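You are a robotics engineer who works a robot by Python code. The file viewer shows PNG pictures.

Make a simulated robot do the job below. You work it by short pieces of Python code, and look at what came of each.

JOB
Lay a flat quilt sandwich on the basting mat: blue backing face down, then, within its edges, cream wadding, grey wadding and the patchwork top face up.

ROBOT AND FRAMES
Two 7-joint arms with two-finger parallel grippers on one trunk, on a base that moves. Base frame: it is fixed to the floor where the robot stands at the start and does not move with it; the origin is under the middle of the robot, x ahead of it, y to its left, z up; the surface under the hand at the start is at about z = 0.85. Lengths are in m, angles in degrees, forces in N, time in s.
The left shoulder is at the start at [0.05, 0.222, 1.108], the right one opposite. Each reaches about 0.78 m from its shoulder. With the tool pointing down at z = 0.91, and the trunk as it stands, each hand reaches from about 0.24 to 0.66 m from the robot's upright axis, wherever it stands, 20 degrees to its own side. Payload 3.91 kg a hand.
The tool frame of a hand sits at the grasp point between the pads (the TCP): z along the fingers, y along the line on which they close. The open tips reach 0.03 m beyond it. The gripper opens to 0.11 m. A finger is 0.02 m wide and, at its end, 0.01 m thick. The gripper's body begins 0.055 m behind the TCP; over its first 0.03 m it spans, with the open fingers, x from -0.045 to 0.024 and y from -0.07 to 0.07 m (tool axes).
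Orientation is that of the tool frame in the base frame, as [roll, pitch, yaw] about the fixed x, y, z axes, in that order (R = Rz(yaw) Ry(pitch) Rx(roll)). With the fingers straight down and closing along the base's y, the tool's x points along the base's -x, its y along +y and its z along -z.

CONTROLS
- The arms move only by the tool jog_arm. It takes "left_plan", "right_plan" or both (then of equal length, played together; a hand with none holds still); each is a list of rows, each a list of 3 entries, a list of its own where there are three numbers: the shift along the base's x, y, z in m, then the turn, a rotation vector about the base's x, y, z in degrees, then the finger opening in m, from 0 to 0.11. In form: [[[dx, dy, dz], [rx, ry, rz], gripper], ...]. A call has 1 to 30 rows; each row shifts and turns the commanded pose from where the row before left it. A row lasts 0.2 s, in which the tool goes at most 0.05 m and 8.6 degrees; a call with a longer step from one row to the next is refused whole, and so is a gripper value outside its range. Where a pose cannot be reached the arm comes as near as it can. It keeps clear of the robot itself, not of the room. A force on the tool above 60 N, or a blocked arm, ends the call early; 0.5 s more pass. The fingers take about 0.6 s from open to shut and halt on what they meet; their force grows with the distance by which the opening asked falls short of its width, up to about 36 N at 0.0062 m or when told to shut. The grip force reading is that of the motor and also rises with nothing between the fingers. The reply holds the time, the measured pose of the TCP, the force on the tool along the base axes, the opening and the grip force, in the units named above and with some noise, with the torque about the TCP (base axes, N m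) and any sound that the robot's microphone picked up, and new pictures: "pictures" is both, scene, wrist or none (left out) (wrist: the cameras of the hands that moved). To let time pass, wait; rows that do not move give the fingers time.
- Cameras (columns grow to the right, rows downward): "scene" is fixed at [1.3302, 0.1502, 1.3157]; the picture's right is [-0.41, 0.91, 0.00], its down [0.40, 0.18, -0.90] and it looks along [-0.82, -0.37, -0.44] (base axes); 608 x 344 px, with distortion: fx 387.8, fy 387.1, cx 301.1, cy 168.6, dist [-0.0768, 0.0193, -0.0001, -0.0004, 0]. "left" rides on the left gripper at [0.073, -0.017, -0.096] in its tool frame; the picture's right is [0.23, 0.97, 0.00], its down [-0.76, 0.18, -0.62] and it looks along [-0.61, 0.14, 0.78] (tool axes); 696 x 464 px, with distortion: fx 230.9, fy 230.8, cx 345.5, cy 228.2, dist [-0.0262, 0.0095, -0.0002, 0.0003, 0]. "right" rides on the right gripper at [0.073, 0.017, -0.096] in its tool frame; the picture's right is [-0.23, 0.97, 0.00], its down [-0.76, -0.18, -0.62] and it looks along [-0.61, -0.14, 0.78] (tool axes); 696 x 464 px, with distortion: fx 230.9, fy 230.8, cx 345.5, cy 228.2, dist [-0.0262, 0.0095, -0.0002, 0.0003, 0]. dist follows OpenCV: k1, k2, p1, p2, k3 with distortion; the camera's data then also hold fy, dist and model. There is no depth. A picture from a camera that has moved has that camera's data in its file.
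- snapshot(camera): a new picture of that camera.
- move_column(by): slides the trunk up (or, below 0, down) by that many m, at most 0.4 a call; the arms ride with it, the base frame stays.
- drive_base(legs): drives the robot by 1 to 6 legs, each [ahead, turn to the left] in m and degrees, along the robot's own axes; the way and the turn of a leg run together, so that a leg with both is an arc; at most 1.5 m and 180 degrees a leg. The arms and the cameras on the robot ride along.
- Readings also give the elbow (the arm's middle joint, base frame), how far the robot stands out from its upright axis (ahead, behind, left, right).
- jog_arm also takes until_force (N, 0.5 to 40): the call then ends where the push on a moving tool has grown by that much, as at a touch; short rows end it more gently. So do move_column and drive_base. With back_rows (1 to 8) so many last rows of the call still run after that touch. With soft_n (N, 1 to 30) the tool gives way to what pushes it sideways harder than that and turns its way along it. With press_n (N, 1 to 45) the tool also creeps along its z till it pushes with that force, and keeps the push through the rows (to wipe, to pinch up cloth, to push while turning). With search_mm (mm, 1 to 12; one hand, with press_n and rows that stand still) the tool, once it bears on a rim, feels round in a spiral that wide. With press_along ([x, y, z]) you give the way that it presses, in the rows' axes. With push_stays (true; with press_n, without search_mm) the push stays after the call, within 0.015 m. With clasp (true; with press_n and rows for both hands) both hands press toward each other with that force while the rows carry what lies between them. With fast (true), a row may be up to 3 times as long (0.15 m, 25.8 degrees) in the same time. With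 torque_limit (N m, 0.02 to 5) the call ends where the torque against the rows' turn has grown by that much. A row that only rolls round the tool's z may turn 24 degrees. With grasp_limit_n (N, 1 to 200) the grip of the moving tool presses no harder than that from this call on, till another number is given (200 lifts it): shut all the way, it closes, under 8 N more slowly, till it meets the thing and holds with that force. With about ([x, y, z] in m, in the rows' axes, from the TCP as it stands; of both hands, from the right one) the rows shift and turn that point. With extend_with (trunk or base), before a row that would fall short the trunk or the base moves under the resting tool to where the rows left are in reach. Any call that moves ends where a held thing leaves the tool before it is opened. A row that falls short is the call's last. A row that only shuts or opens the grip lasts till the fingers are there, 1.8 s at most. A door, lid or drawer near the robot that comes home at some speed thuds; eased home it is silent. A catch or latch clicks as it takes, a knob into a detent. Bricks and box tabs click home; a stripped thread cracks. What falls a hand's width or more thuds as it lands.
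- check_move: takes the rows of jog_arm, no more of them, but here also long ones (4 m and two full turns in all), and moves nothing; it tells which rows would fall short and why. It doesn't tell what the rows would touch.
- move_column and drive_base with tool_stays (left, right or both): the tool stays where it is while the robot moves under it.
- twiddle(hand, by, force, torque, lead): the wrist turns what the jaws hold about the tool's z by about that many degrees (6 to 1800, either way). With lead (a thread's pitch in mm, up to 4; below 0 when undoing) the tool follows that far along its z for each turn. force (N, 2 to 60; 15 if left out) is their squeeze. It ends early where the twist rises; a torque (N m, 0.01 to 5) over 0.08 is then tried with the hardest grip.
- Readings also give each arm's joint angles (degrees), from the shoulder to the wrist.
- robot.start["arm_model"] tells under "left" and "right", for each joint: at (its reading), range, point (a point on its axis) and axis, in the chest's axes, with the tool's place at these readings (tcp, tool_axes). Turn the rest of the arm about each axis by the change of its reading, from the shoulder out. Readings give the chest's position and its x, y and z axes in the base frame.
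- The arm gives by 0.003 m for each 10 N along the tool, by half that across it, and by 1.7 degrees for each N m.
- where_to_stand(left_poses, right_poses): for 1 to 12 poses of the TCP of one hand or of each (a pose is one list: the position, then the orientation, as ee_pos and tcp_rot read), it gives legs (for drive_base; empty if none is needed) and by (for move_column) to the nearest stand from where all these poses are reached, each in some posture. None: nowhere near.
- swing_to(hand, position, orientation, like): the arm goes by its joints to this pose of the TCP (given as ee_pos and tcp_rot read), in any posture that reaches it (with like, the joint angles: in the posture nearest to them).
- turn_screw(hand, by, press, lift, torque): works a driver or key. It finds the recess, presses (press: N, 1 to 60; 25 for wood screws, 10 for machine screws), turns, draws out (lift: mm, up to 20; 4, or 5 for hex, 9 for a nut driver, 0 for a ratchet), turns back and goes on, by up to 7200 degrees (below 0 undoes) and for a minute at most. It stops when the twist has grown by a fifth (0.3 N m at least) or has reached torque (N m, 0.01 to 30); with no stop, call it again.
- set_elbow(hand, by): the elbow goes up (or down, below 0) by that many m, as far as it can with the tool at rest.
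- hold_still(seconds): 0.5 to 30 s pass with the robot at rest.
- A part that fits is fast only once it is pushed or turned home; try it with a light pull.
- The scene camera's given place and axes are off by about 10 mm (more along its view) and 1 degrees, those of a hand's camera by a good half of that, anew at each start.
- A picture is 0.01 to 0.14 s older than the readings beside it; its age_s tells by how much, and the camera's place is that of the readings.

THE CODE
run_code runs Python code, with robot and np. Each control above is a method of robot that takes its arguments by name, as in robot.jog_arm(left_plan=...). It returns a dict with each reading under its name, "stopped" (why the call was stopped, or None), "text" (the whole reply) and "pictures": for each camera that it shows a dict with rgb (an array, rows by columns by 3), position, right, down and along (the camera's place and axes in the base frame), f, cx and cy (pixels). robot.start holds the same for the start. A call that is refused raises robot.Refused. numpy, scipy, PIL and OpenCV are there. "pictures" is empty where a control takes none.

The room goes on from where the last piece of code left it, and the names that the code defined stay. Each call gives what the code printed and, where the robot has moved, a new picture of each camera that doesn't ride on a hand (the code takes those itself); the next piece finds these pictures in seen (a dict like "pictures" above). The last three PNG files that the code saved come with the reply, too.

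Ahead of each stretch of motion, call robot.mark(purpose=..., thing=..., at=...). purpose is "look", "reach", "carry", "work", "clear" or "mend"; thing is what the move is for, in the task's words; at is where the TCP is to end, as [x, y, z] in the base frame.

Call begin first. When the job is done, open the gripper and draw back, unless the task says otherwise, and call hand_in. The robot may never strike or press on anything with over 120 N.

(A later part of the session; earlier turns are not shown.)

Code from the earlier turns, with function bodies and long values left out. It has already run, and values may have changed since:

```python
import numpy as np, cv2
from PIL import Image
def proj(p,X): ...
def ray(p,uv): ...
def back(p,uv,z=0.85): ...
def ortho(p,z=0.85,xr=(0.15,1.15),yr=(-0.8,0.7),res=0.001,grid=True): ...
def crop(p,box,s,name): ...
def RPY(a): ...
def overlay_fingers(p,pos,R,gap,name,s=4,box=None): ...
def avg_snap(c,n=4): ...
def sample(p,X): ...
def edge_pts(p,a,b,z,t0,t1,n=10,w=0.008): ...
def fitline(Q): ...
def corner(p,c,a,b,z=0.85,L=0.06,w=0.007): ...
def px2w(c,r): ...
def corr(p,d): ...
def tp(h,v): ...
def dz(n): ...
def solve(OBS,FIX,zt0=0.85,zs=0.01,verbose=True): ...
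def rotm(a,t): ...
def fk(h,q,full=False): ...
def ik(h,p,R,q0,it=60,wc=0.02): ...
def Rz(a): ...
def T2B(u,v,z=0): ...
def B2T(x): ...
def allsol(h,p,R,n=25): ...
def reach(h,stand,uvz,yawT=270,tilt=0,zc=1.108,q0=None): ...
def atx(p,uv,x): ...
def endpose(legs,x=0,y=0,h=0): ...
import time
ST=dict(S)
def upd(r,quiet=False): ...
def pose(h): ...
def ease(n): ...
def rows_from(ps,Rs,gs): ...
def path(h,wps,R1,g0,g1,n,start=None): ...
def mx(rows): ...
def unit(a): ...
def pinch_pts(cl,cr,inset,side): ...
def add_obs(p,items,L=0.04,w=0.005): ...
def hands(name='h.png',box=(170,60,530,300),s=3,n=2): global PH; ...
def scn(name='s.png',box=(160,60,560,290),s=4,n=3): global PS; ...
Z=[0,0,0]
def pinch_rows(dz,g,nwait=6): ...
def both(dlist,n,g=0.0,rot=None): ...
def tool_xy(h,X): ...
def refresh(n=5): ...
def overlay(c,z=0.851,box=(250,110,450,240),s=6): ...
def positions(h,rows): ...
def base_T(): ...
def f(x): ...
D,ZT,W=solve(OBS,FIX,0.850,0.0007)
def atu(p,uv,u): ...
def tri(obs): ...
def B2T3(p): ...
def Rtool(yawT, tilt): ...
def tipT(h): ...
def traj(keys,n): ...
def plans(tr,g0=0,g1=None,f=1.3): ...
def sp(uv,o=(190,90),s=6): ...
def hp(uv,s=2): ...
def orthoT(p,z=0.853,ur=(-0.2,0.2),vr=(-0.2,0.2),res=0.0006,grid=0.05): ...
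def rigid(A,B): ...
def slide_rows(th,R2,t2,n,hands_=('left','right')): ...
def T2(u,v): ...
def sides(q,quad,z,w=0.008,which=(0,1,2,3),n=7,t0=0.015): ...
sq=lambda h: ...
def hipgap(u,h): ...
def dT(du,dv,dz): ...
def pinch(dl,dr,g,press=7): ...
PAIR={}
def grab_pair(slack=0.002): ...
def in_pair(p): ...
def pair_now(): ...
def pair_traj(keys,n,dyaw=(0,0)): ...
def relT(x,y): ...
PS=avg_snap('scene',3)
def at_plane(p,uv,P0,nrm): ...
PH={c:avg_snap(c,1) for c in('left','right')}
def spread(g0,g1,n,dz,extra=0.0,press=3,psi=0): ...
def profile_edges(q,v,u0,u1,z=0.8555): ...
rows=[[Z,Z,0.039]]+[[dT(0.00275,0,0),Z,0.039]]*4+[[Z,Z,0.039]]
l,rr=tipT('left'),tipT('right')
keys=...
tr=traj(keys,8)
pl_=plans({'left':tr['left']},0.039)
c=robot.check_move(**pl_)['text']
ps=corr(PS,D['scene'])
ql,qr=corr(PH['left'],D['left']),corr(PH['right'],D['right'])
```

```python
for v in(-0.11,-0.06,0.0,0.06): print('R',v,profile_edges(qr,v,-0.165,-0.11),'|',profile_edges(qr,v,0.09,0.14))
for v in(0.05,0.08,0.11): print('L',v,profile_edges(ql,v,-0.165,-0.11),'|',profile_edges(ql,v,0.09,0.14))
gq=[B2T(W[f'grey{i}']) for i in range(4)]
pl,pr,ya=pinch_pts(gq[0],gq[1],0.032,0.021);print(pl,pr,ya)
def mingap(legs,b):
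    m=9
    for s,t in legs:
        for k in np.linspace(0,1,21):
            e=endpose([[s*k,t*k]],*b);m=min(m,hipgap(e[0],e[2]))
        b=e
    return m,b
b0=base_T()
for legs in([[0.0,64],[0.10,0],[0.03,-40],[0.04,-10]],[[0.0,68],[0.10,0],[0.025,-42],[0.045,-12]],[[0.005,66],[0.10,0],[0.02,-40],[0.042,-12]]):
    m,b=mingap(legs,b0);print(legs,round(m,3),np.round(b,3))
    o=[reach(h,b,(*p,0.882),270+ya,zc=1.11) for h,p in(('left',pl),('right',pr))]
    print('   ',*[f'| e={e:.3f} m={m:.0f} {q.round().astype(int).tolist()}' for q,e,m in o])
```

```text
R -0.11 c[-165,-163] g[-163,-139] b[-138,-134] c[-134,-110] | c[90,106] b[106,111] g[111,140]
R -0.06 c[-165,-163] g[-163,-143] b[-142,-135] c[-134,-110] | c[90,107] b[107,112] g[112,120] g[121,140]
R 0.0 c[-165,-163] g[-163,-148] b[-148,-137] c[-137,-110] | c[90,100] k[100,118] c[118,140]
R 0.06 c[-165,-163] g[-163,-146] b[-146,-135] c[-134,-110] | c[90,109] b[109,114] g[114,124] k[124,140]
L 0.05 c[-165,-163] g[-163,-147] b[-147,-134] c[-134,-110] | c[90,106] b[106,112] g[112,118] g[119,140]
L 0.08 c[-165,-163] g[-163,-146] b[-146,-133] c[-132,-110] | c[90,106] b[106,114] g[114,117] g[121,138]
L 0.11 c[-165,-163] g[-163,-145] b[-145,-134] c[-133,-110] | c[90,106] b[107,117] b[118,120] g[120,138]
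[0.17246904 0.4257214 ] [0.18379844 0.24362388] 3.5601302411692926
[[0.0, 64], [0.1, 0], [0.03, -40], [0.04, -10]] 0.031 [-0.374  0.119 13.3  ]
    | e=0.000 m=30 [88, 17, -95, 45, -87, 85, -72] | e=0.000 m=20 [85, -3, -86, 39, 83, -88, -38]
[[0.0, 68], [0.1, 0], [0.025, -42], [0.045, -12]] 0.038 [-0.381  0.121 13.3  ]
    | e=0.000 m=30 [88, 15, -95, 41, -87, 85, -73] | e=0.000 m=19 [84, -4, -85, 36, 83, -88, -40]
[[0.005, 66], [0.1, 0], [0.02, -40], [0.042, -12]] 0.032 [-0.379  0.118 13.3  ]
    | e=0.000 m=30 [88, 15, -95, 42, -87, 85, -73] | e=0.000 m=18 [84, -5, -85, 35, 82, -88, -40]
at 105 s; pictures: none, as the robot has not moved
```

```python
robot.mark(purpose='reach',thing='grey wadding',at=T2B(*pl,0.883).tolist())
r=upd(robot.drive_base(legs=[[0.0,68.0],[0.10,0.0],[0.025,-42.0],[0.045,-12.0]]))
b=base_T();print(b,hipgap(b[0],b[2]),[tipT(h).round(3) for h in('left','right')])
hands(box=(0,0,696,330),s=2,n=2)
ql,qr=corr(PH['left'],D['left']),corr(PH['right'],D['right'])
Image.fromarray(np.hstack([orthoT(q,0.852,ur=(0.05,0.42),vr=(0.15,0.5),res=0.0007) for q in(ql,qr)])).save('a.png')
keys={'left':[(0.155,0.405,0.915,270+ya+2,0),(*pl,0.868,270+ya,0)],'right':[(0.178,0.225,0.915,270+ya+2,0),(*pr,0.868,270+ya,0)]}
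pl_=plans(traj(keys,9),0.036);print([mx(v) for v in pl_.values()])
print(robot.check_move(**pl_)['text'])
```

```text
t 111.7 stopped: None
  left [0.6343, 0.1077, 0.9741] [179.7, -0.1, -85.7] F [-0.1, -0.3, -0.2] gap 0.0386 0.0 q [103.0, 29.3, -98.3, 93.3, -78.6, 87.6, -26.8]
  right [0.7071, -0.0766, 0.9712] [179.7, -0.1, -85.9] F [0.1, 0.4, 0.0] gap 0.0365 0.0 q [94.1, 19.9, -87.5, 73.4, 92.8, -95.2, -36.5]
  base [0.1799, -0.0245, 4.1] chest [0.1813, -0.0265, 1.1145]
  >> stops so far: 1
(np.float64(-0.38523052954299275), np.float64(0.12522609858240794), 13.6) 0.046060270257697794 [array([0.041, 0.331, 0.944]), array([0.143, 0.161, 0.941])]
[(np.float64(0.0299), np.float64(1.72)), (np.float64(0.0223), np.float64(1.67))]
every row is in reach
at 112 s; pictures: scene, h.png, a.png
```

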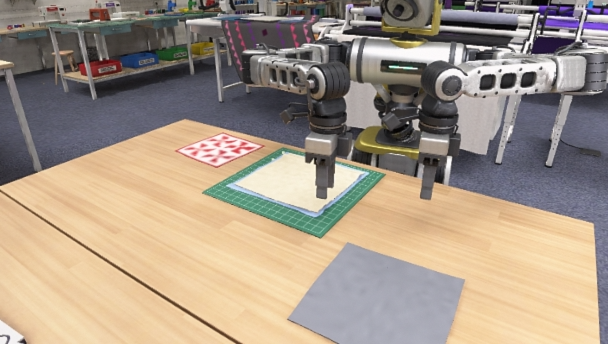

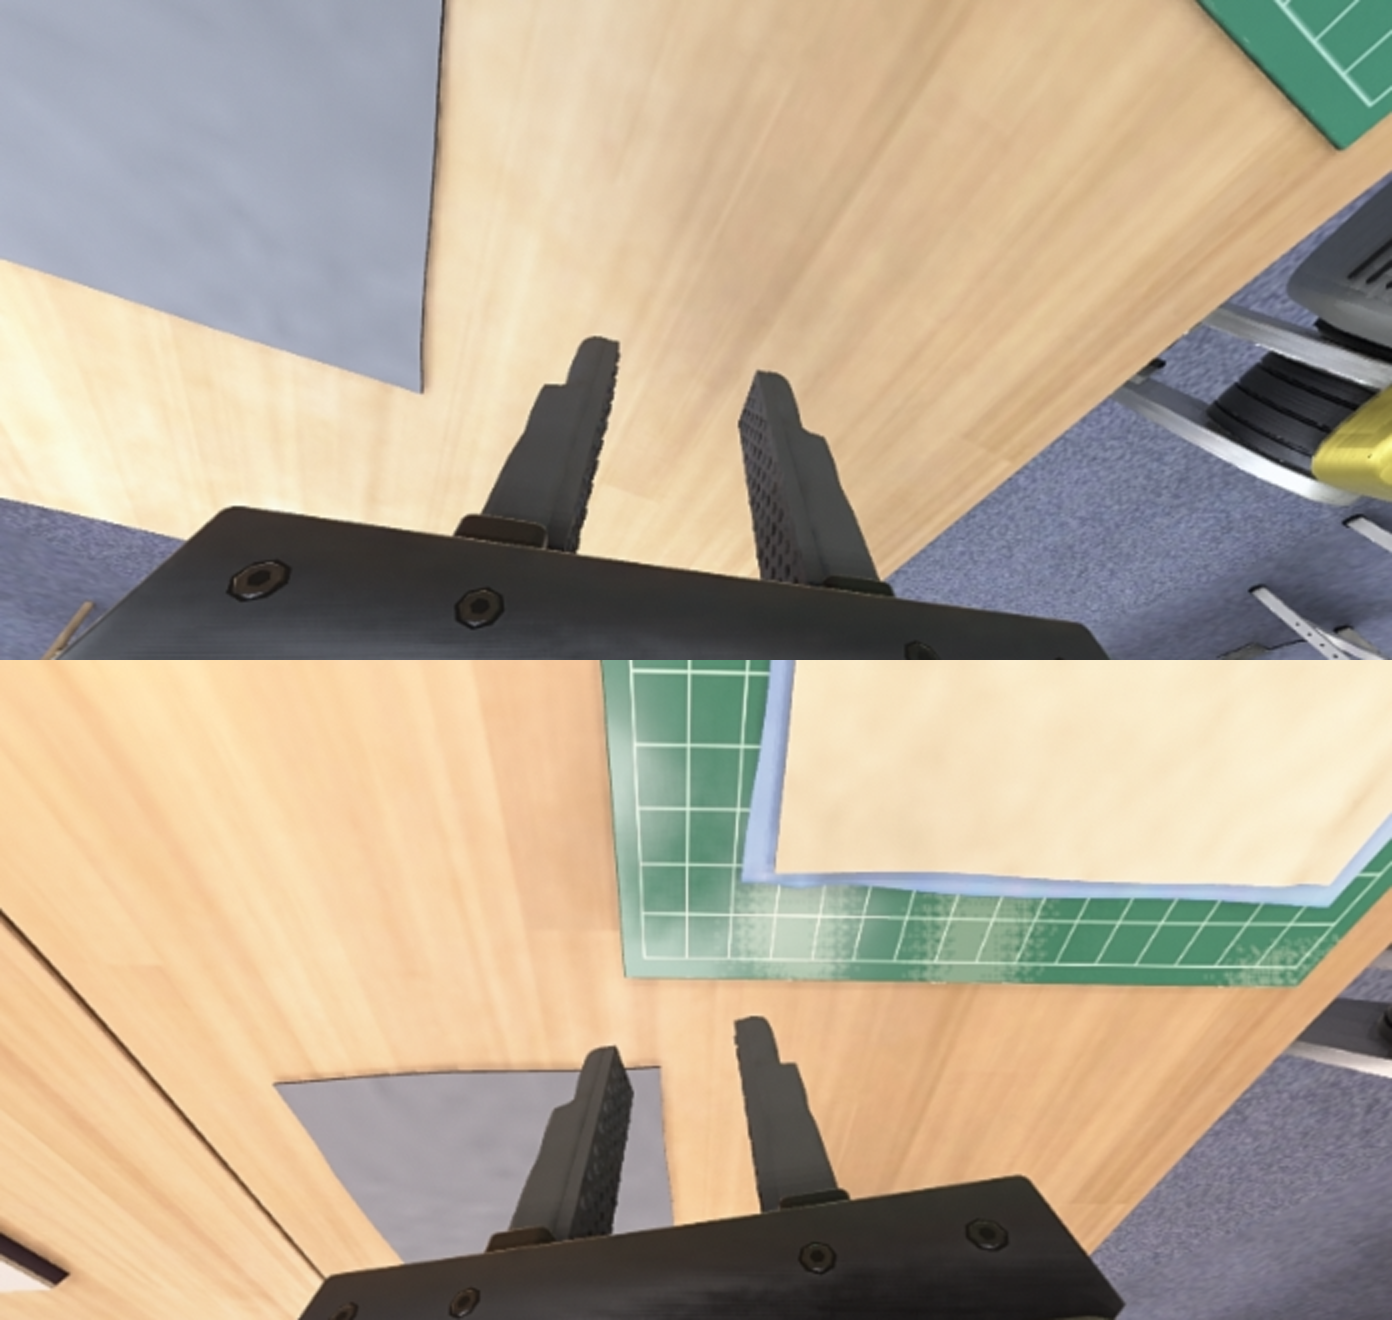

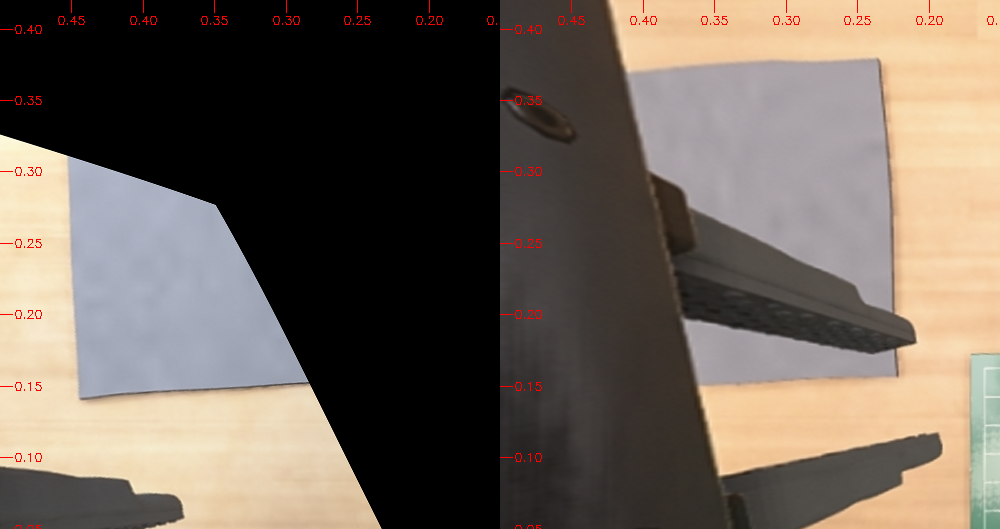

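```python
pl,pr,ya=pinch_pts([0.141,0.4445],[0.1553,0.2218],0.031,0.02);print(pl,pr,ya)
keys={'left':[(0.155,0.405,0.915,270+ya+2,0),(*pl,0.867,270+ya,0)],'right':[(0.178,0.225,0.915,270+ya+2,0),(*pr,0.867,270+ya,0)]}
pl_=plans(traj(keys,9),0.035)
c=robot.check_move(**pl_)['text'];print(c)
if c.startswith('every'):
    r=upd(robot.jog_arm(**pl_))
    print([tipT(h).round(4) for h in('left','right')])
    hands()
    Image.fromarray(np.vstack([overlay('left',0.853,s=5),overlay('right',0.853,s=5)])).save('a.png')
```

```text
[0.17321789 0.42652758] [0.18495469 0.24374537] 3.674029390040707
every row is in reach
t 114.0 stopped: None
  left [0.7821, 0.181, 0.8974] [179.9, 0.1, -95.7] F [-0.9, -0.3, 0.4] gap 0.0347 0.0 q [90.1, 12.8, -99.1, 38.3, -82.7, 84.7, -74.6]
  right [0.7616, -0.0001, 0.8976] [179.8, -0.2, -95.8] F [-0.1, -1.1, -0.2] gap 0.0351 0.1 q [86.7, -4.2, -89.1, 34.9, 87.1, -88.2, -41.1]
  base [0.1801, -0.0244, 4.0] chest [0.1816, -0.0265, 1.1145]
  >> left joints allow a turn about the tool's z of: [90.0, -250.0]
  >> right joints allow a turn about the tool's z of: [210.0, -130.0]
  >> stops so far: 1
[array([0.1747, 0.4273, 0.8674]), array([0.1844, 0.2452, 0.8676])]
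at 114 s; pictures: scene, h.png, a.png
```

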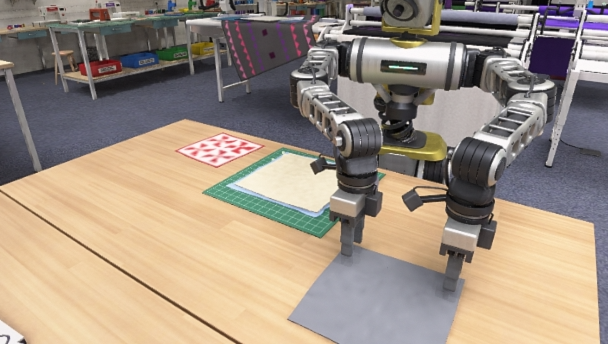

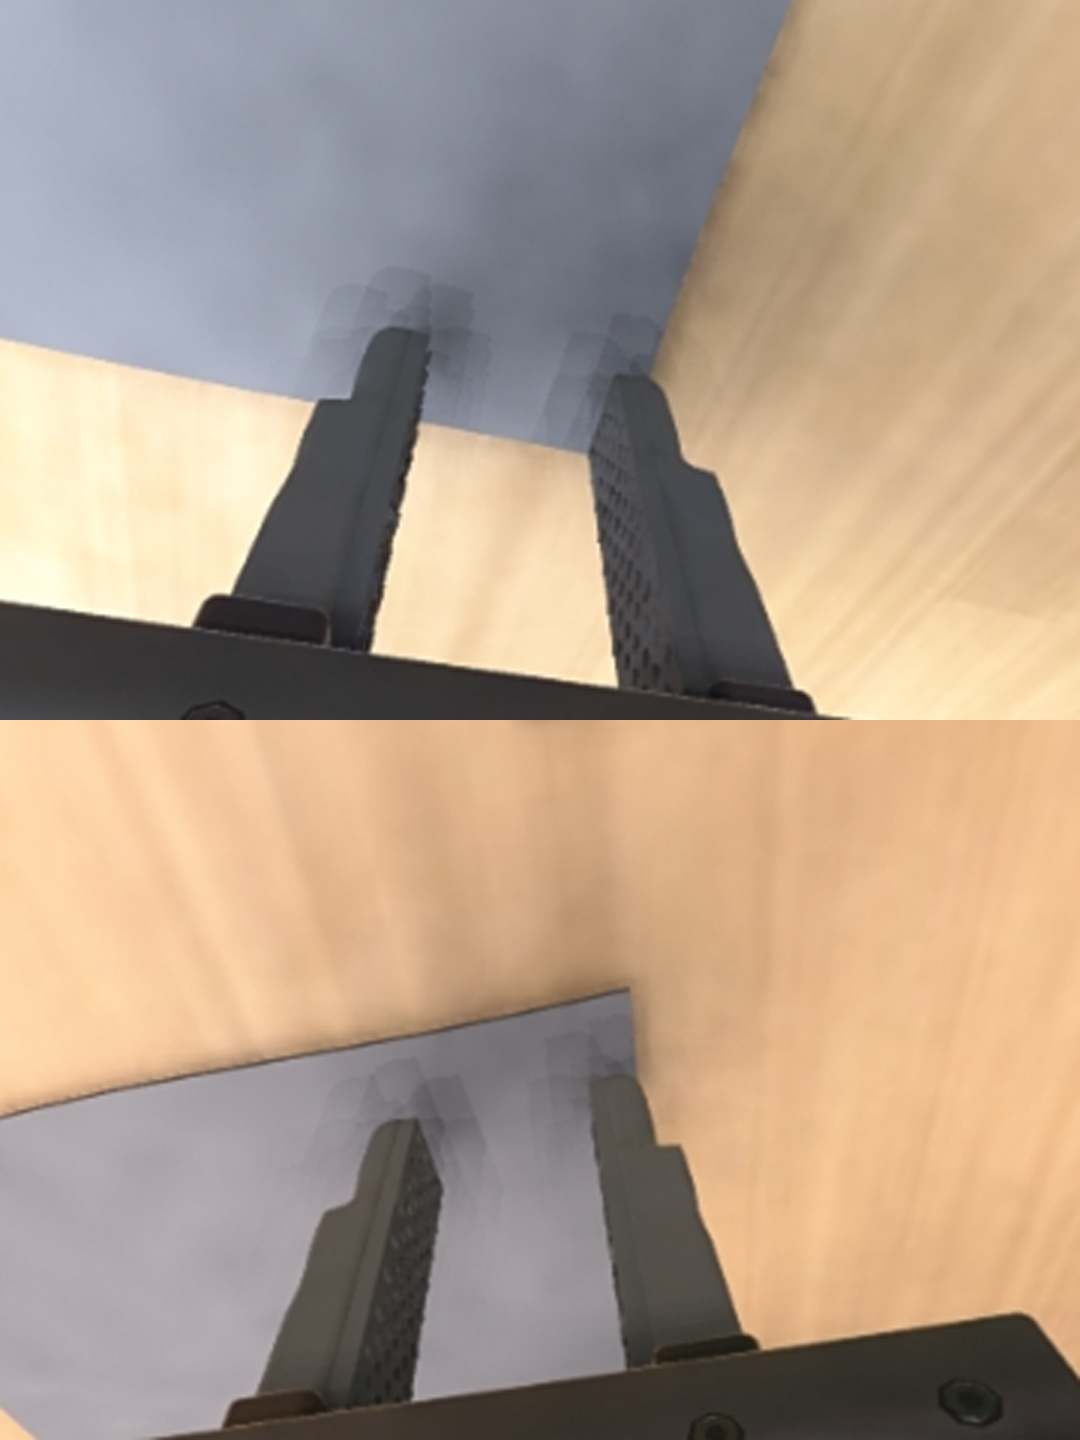

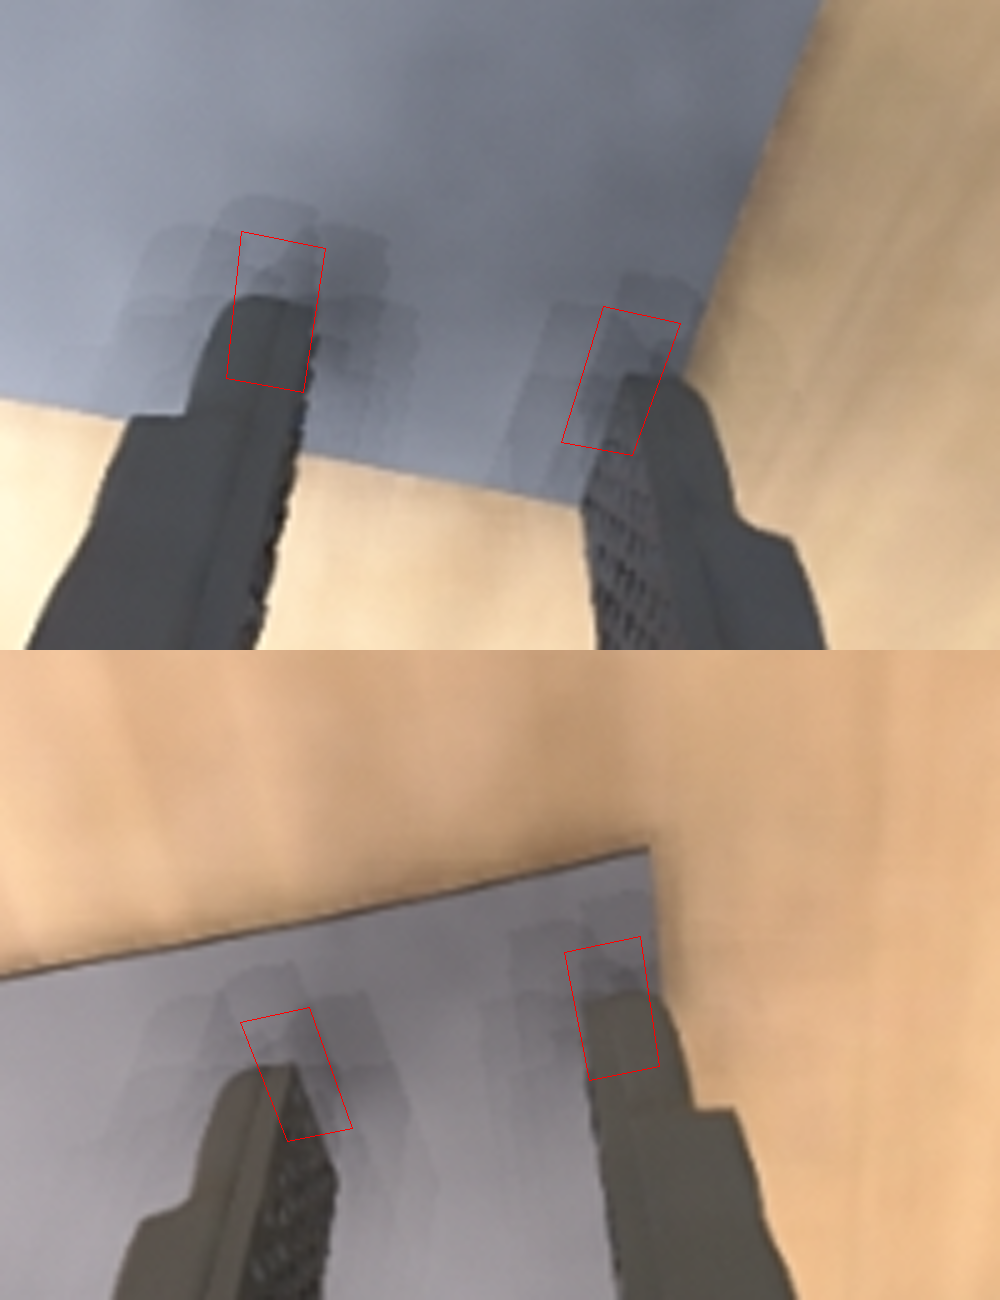

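```python
robot.mark(purpose='work',thing='grey wadding',at=T2B(*pl,0.883).tolist())
r=pinch((0.0003,0,-0.011),(0.0005,0,-0.011),0.035)
print([tipT(h).round(4) for h in('left','right')])
hands()
scn(box=(270,200,500,344),s=6)
```

```text
t 116.9 stopped: None
  left [0.7812, 0.1805, 0.8838] [-179.8, -0.1, -95.6] F [1.1, -1.0, 6.5] gap 0.0037 36.2 q [88.6, 12.7, -99.3, 37.9, -83.2, 82.9, -74.7]
  right [0.7618, -0.0004, 0.8835] [-179.8, -0.3, -95.6] F [-1.1, 0.0, 8.0] gap 0.0037 36.0 q [85.1, -5.1, -89.2, 33.3, 86.0, -86.8, -42.0]
  base [0.1801, -0.0244, 4.0] chest [0.1801, -0.027, 1.1148]
  >> left joints allow a turn about the tool's z of: [90.0, -250.0]
  >> right joints allow a turn about the tool's z of: [210.0, -130.0]
  >> stops so far: 1
[array([0.1741, 0.4266, 0.8538]), array([0.1848, 0.2449, 0.8535])]
at 117 s; pictures: scene, h.png, s.png
```

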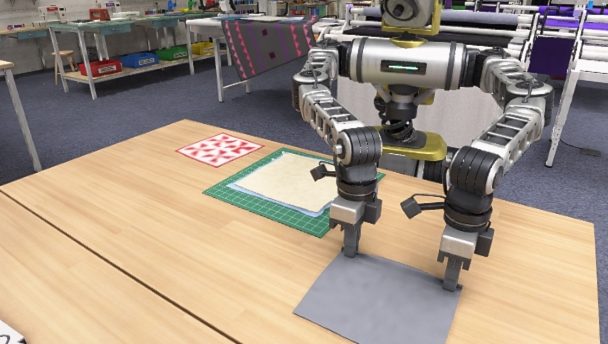

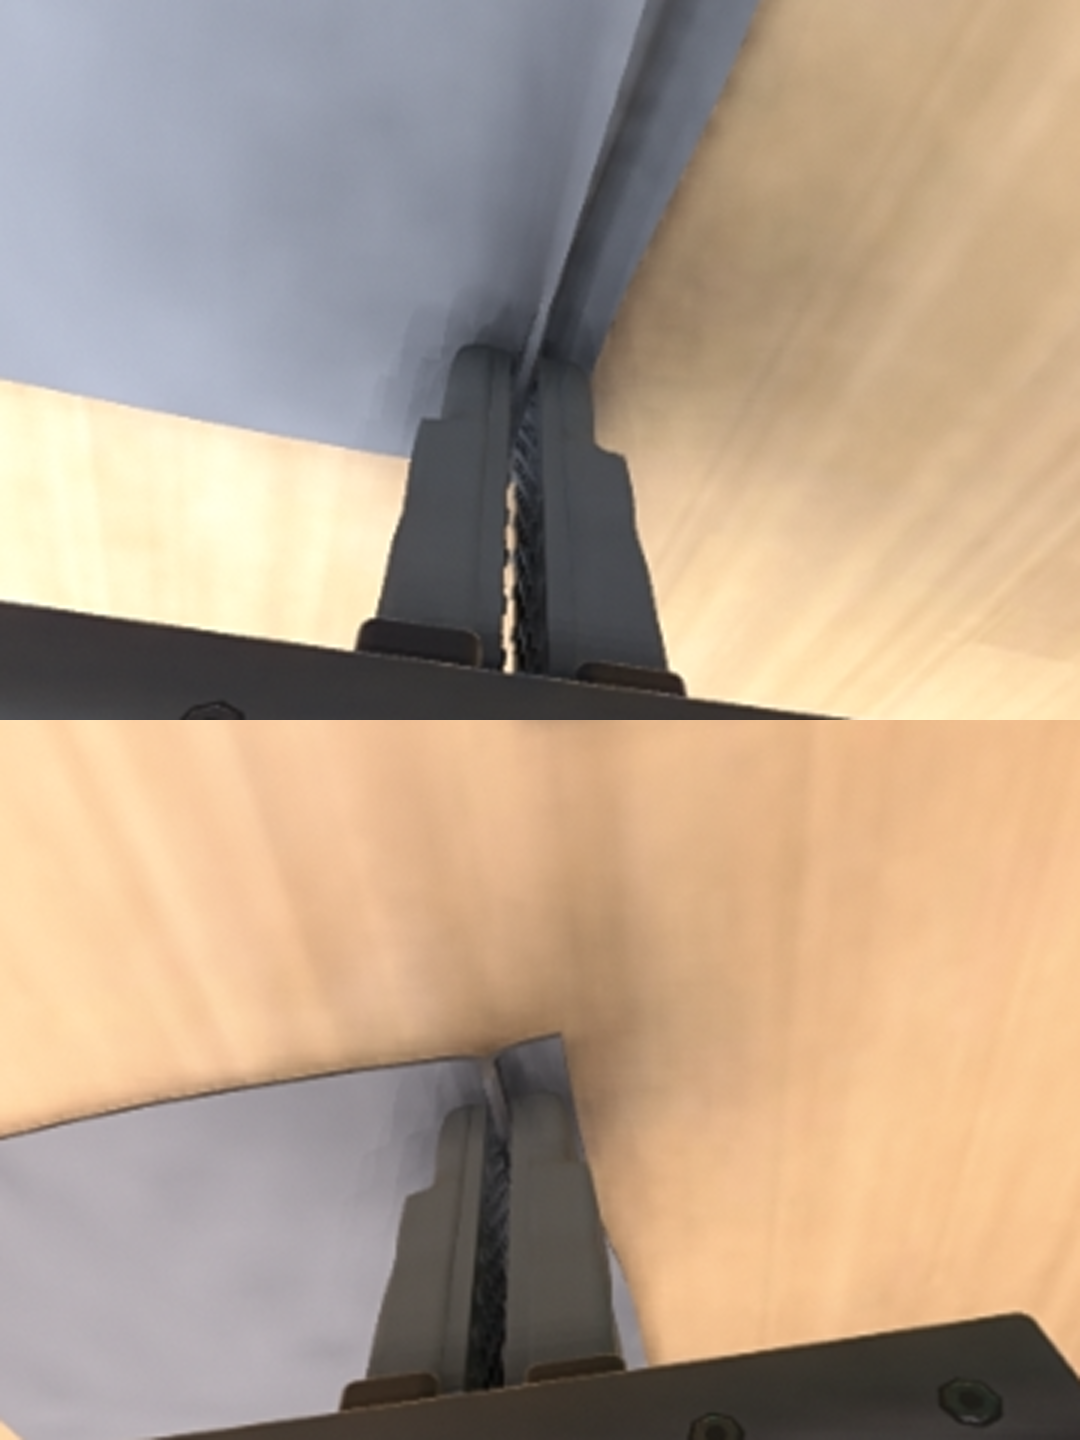

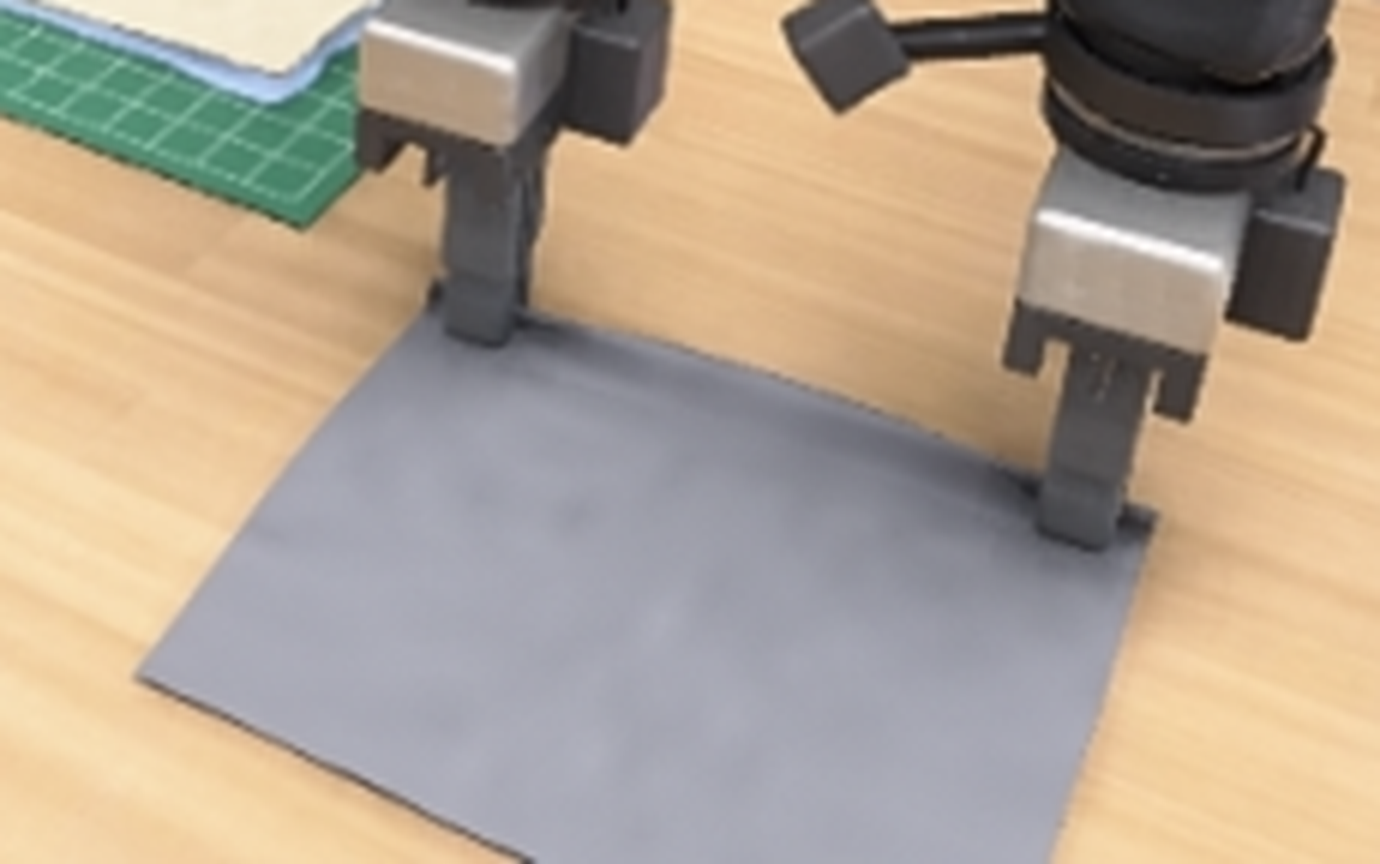

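```python
ps=corr(PS,D['scene']);ql,qr=corr(PH['left'],D['left']),corr(PH['right'],D['right'])
grab_pair(0.001)
for uv in[(135,680),(535,860)]: print('far',in_pair(B2T(back(ps,[sp(uv,(270,200))],0.852)[0])).round(4))
print('right edge',[in_pair(B2T(x)).round(4) for x in back(qr,[sp((0,1138-720),(170,60),3),sp((400,1062-720),(170,60),3),sp((562,1033-720),(170,60),3)],0.853)])
print('left edge',[in_pair(B2T(x)).round(4) for x in back(ql,[sp((0,380),(170,60),3),sp((400,458),(170,60),3)],0.853)])
c=PAIR['c'];hd=base_T()[2];e=relT(0.60,-0.014);print(e)
keys=[(c[0]+0.004,c[1],0.90,PAIR['psi'],2),(c[0]+0.012,c[1]-0.005,0.975,PAIR['psi']+1,11),(c[0]+0.018,c[1]-0.025,1.045,PAIR['psi']+7,18),(*e,1.075,hd+10,20)]
pl_=plans(pair_traj(keys,13));print([mx(v) for v in pl_.values()])
ck=robot.check_move(**pl_)['text'];print(ck)
legs=[[-0.095,-23.5]];print(mingap(legs,base_T()))
if ck.startswith('every'):
    robot.mark(purpose='carry',thing='grey wadding',at=T2B(-0.08,0.09,0.89).tolist())
    r=upd(robot.jog_arm(**pl_))
    if r['stopped'] is None and min(ST['left_finger_gap'],ST['right_finger_gap'])>0.002:
        r=upd(robot.drive_base(legs=legs))
        print(base_T(),pair_now().round(4))
        time.sleep(2.0)
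        hands(box=(0,0,696,330),s=2,n=2)
        scn(box=(130,20,400,250),s=5)
```

```text
{'s': np.float64(0.18104198350655668), 'psi': np.float64(3.379204608263972), 'c': array([0.17946143, 0.33574992, 0.85365041]), 'now': array([0.17946143, 0.33574992, 0.85365041, 3.37920461, 0.        ])}
far [ 0.1783 -0.1126]
far [ 1.797e-01 -1.000e-04]
right edge [array([ 0.1065, -0.1167]), array([ 0.0165, -0.1146]), array([-0.0158, -0.1137])]
left edge [array([0.0985, 0.1105]), array([0.0203, 0.1114])]
[0.20164041 0.25181178]
[(np.float64(0.0252), np.float64(4.35)), (np.float64(0.0252), np.float64(4.35))]
every row is in reach
(np.float64(0.04612707328799981), (np.float64(-0.47934128657253783), np.float64(0.12247687049629687), np.float64(-10.0)))
t 120.0 stopped: None
  left [0.7464, 0.0907, 1.0981] [-160.1, 0.3, -76.5] F [0.1, -0.9, 0.0] gap 0.0037 35.7 q [112.4, 14.7, -95.3, 66.7, -87.7, 89.7, -29.3]
  right [0.7914, -0.0875, 1.099] [-160.3, 0.3, -76.0] F [-0.9, 0.5, 0.9] gap 0.0037 35.4 q [104.7, 17.2, -82.5, 59.3, 85.7, -90.5, -57.7]
  base [0.1801, -0.0244, 4.0] chest [0.1821, -0.0256, 1.1149]
  >> left joints allow a turn about the tool's z of: [140.0, -200.0]
  >> right joints allow a turn about the tool's z of: [230.0, -110.0]
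  >> stops so far: 1
t 122.0 stopped: None
  left [0.6545, -0.1318, 1.0989] [-160.1, 0.2, -99.4] F [0.2, -0.2, 0.6] gap 0.0035 35.9 q [112.4, 14.6, -95.2, 66.5, -87.7, 89.8, -28.9]
  right [0.6247, -0.3113, 1.0984] [-160.3, 0.2, -99.2] F [-0.3, 0.4, 0.2] gap 0.0036 35.4 q [104.6, 17.1, -82.4, 59.2, 85.6, -90.5, -57.8]
  base [0.0913, -0.0096, -19.7] chest [0.0885, -0.0141, 1.1152]
  >> stops so far: 1
(np.float64(-0.4750746431665156), np.float64(0.12529853616605663), -10.2) [1.10800e-01 6.90000e-03 1.07040e+00 4.28000e-02 1.97995e+01]
at 124 s; pictures: scene, h.png, s.png
```

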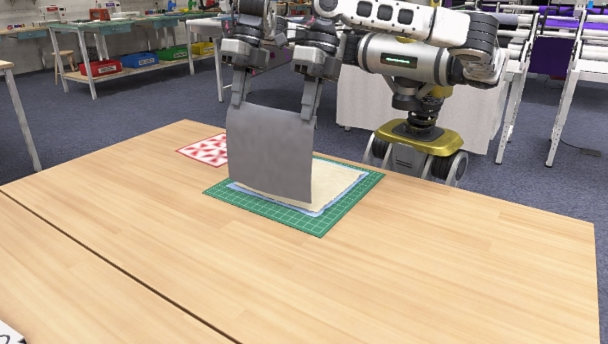

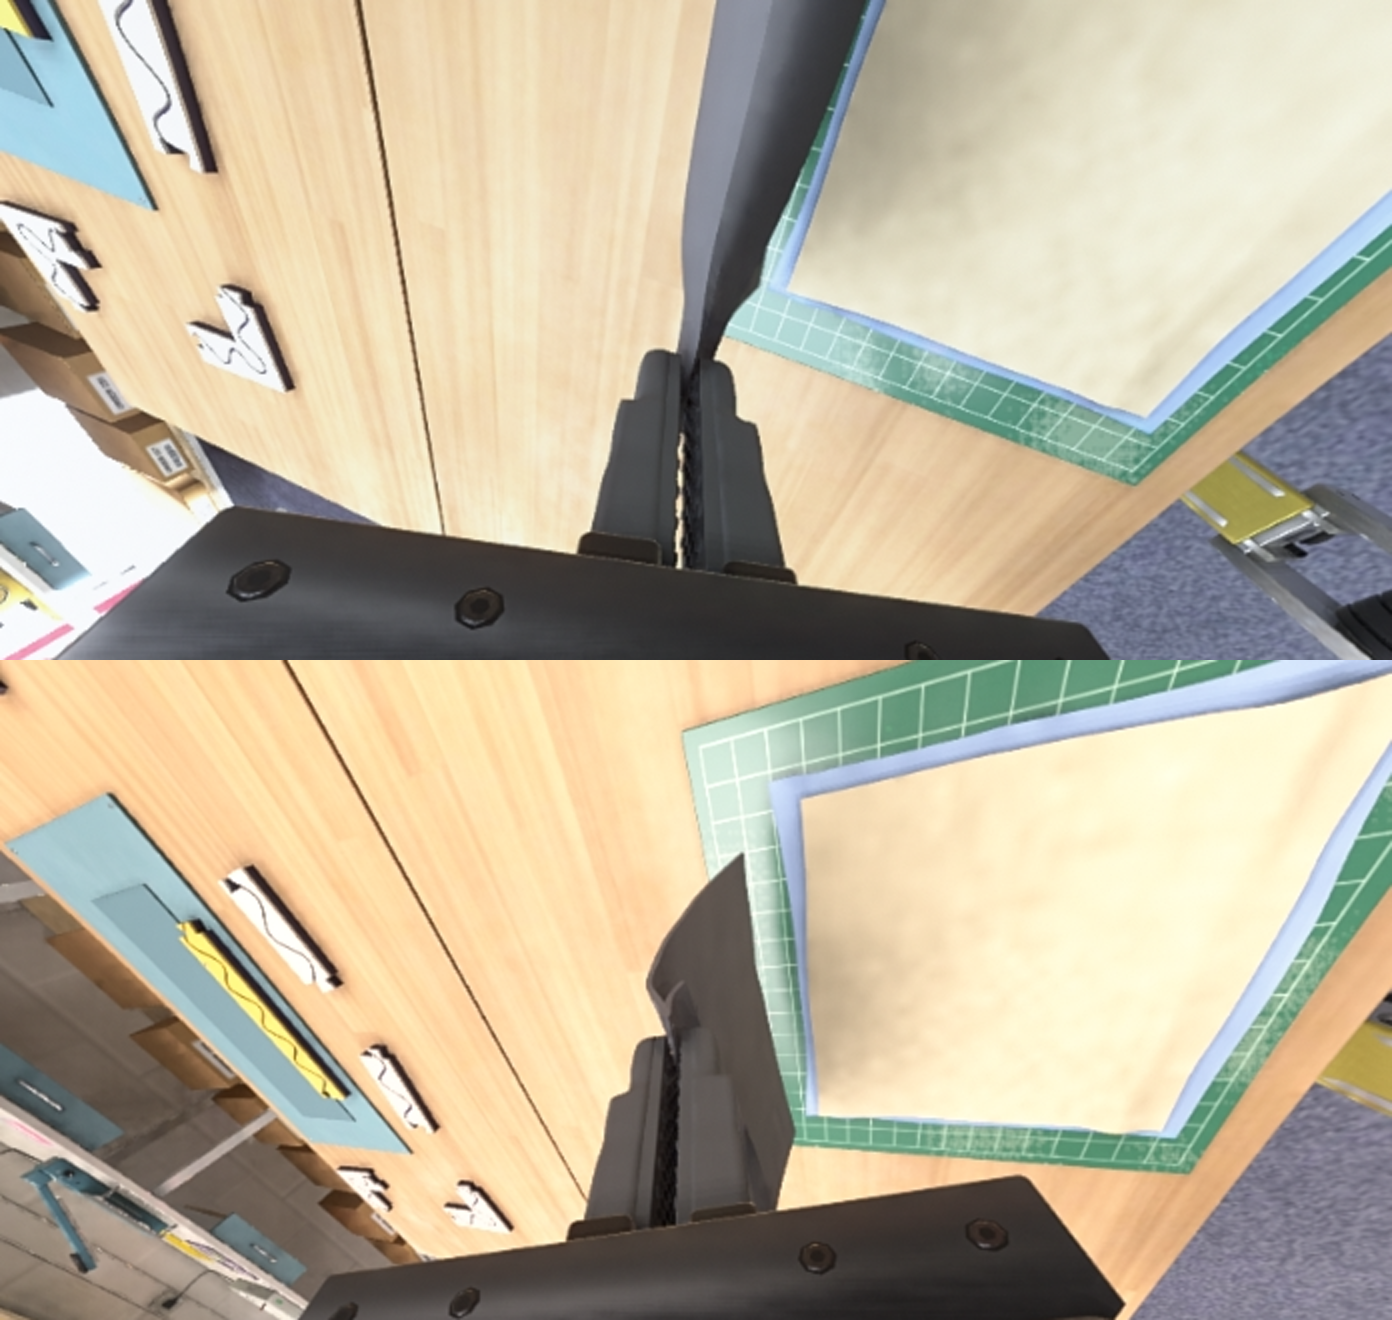

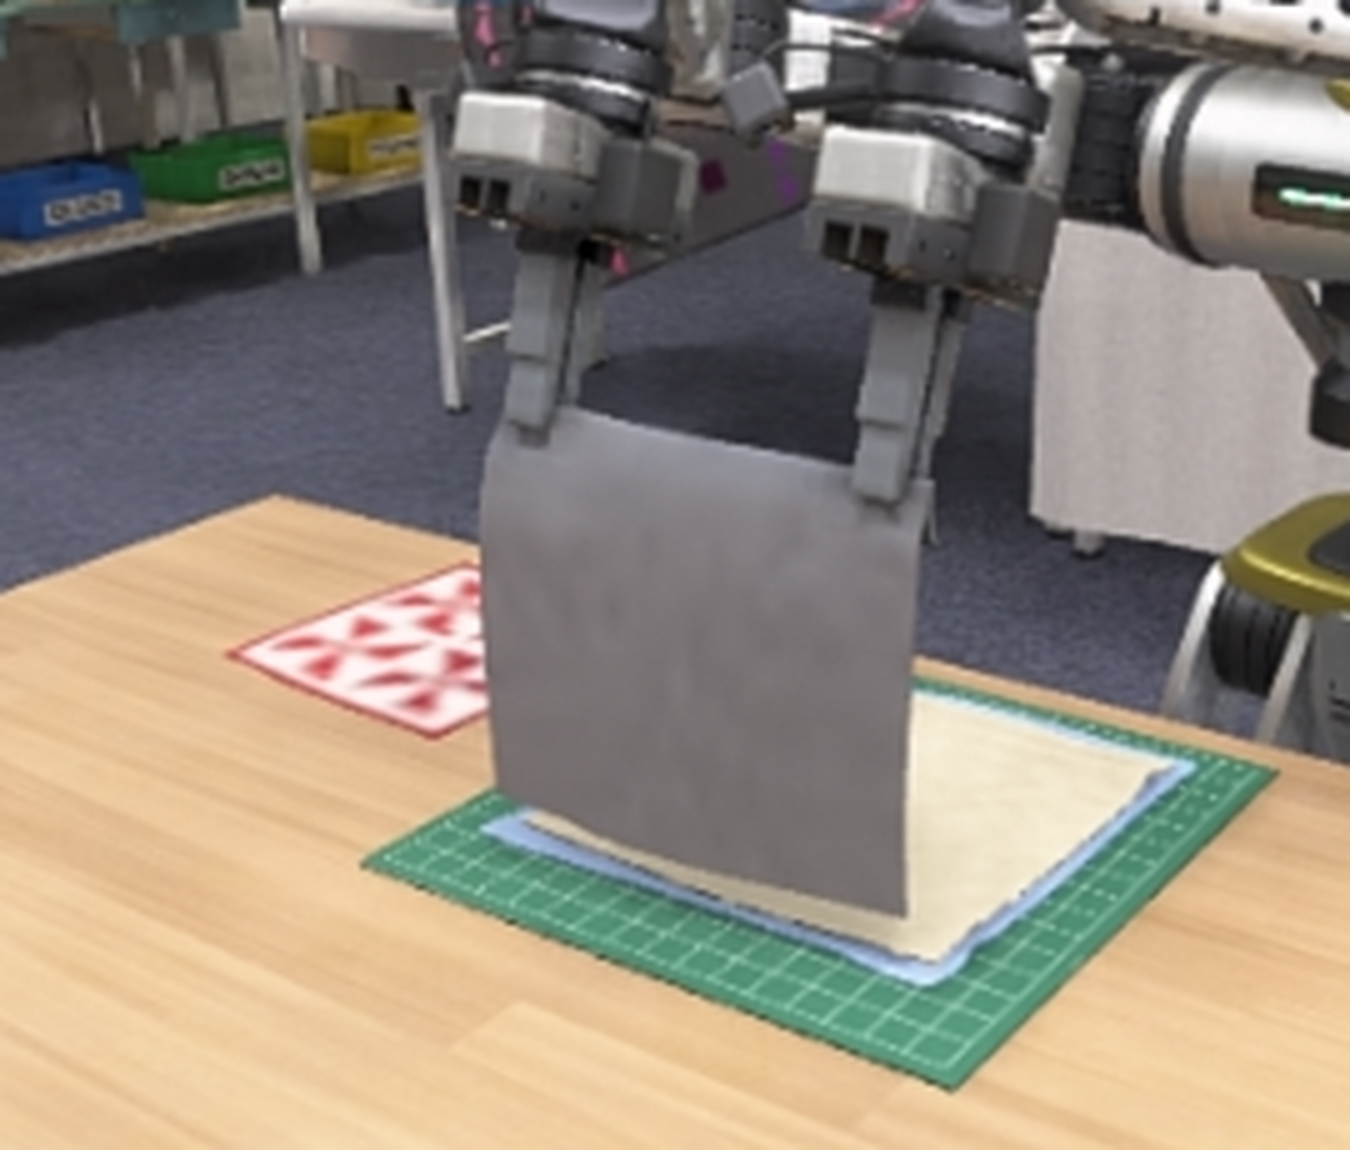

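```python
ps=corr(PS,D['scene']);ql,qr=corr(PH['left'],D['left']),corr(PH['right'],D['right'])
o=(130,20)
print('R hem',B2T3(tri([(qr,hp((743,192))),(ps,sp((497,790),o,5))])).round(4))
print('L hem',B2T3(tri([(qr,hp((795,478))),(ps,sp((908,917),o,5))])).round(4))
for uv in[(743,192),(752,300),(775,400),(795,478)]: print(B2T(back(qr,[hp(uv)],0.891)[0]).round(4))
print('cream FR',B2T(back(qr,[hp((801,137))],0.858)[0]).round(4),'FL',B2T(back(qr,[hp((818,453))],0.859)[0]).round(4),B2T(back(ql,[hp((786,290))],0.859)[0]).round(4),'NL',B2T(back(ql,[hp((1146,419))],0.858)[0]).round(4))
print([tipT(h).round(4) for h in('left','right')])
```

```text
R hem [ 0.1333 -0.1071  0.8924]
L hem [0.123  0.1188 0.8921]
[ 0.1341 -0.1072]
[ 0.1382 -0.042 ]
[0.1315 0.0387]
[0.1228 0.1207]
cream FR [ 0.1046 -0.1244] FL [0.1072 0.1183] [0.1073 0.1228] NL [-0.1328  0.1251]
[array([0.1108, 0.0978, 1.0707]), array([ 0.1109, -0.0841,  1.0702])]
at 124 s; pictures: none, as the robot has not moved
```

```python
ZC=0.858
keys=[(0.082,0.0005,ZC+0.184,0,20),(0.048,0.0005,ZC+0.164,0,22),(0.003,0.0005,ZC+0.133,0,20),(-0.04,0.0005,ZC+0.087,0,14),(-0.061,0.0005,ZC+0.05,0,8)]
pl_=plans(pair_traj(keys,15));print([mx(v) for v in pl_.values()])
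c=robot.check_move(**pl_)['text'];print(c)
if c.startswith('every'):
    r=upd(robot.jog_arm(**pl_));print(pair_now().round(4))
    hands(box=(0,0,696,330),s=2,n=2)
    scn(box=(190,90,410,250),s=6)
    ps=corr(PS,D['scene']);ql,qr=corr(PH['left'],D['left']),corr(PH['right'],D['right'])
    Image.fromarray(np.hstack([orthoT(q,0.859,ur=(-0.18,0.18),vr=(-0.18,0.18),res=0.0007) for q in(ql,qr,ps)])).save('a.png')
```

```text
[(np.float64(0.0194), np.float64(2.27)), (np.float64(0.0193), np.float64(2.27))]
every row is in reach
t 127.7 stopped: None
  left [0.4892, -0.1117, 0.9368] [-171.9, -0.1, -99.2] F [0.1, 0.5, -0.3] gap 0.0035 35.8 q [101.0, 22.4, -99.5, 106.5, -89.8, 82.6, 4.0]
  right [0.4605, -0.2887, 0.9395] [-171.8, 0.2, -99.6] F [-0.4, -0.6, -0.6] gap 0.0036 35.5 q [90.0, 40.6, -86.9, 108.5, 84.1, -88.5, -31.8]
  base [0.0911, -0.0095, -19.7] chest [0.0889, -0.015, 1.1103]
  >> left joints allow a turn about the tool's z of: [170.0, -170.0]
  >> right joints allow a turn about the tool's z of: [200.0, -140.0]
  >> stops so far: 1
[-6.1100e-02  6.0000e-04  9.0850e-01  3.0660e-01  8.1506e+00]
at 128 s; pictures: scene, h.png, s.png, a.png
```

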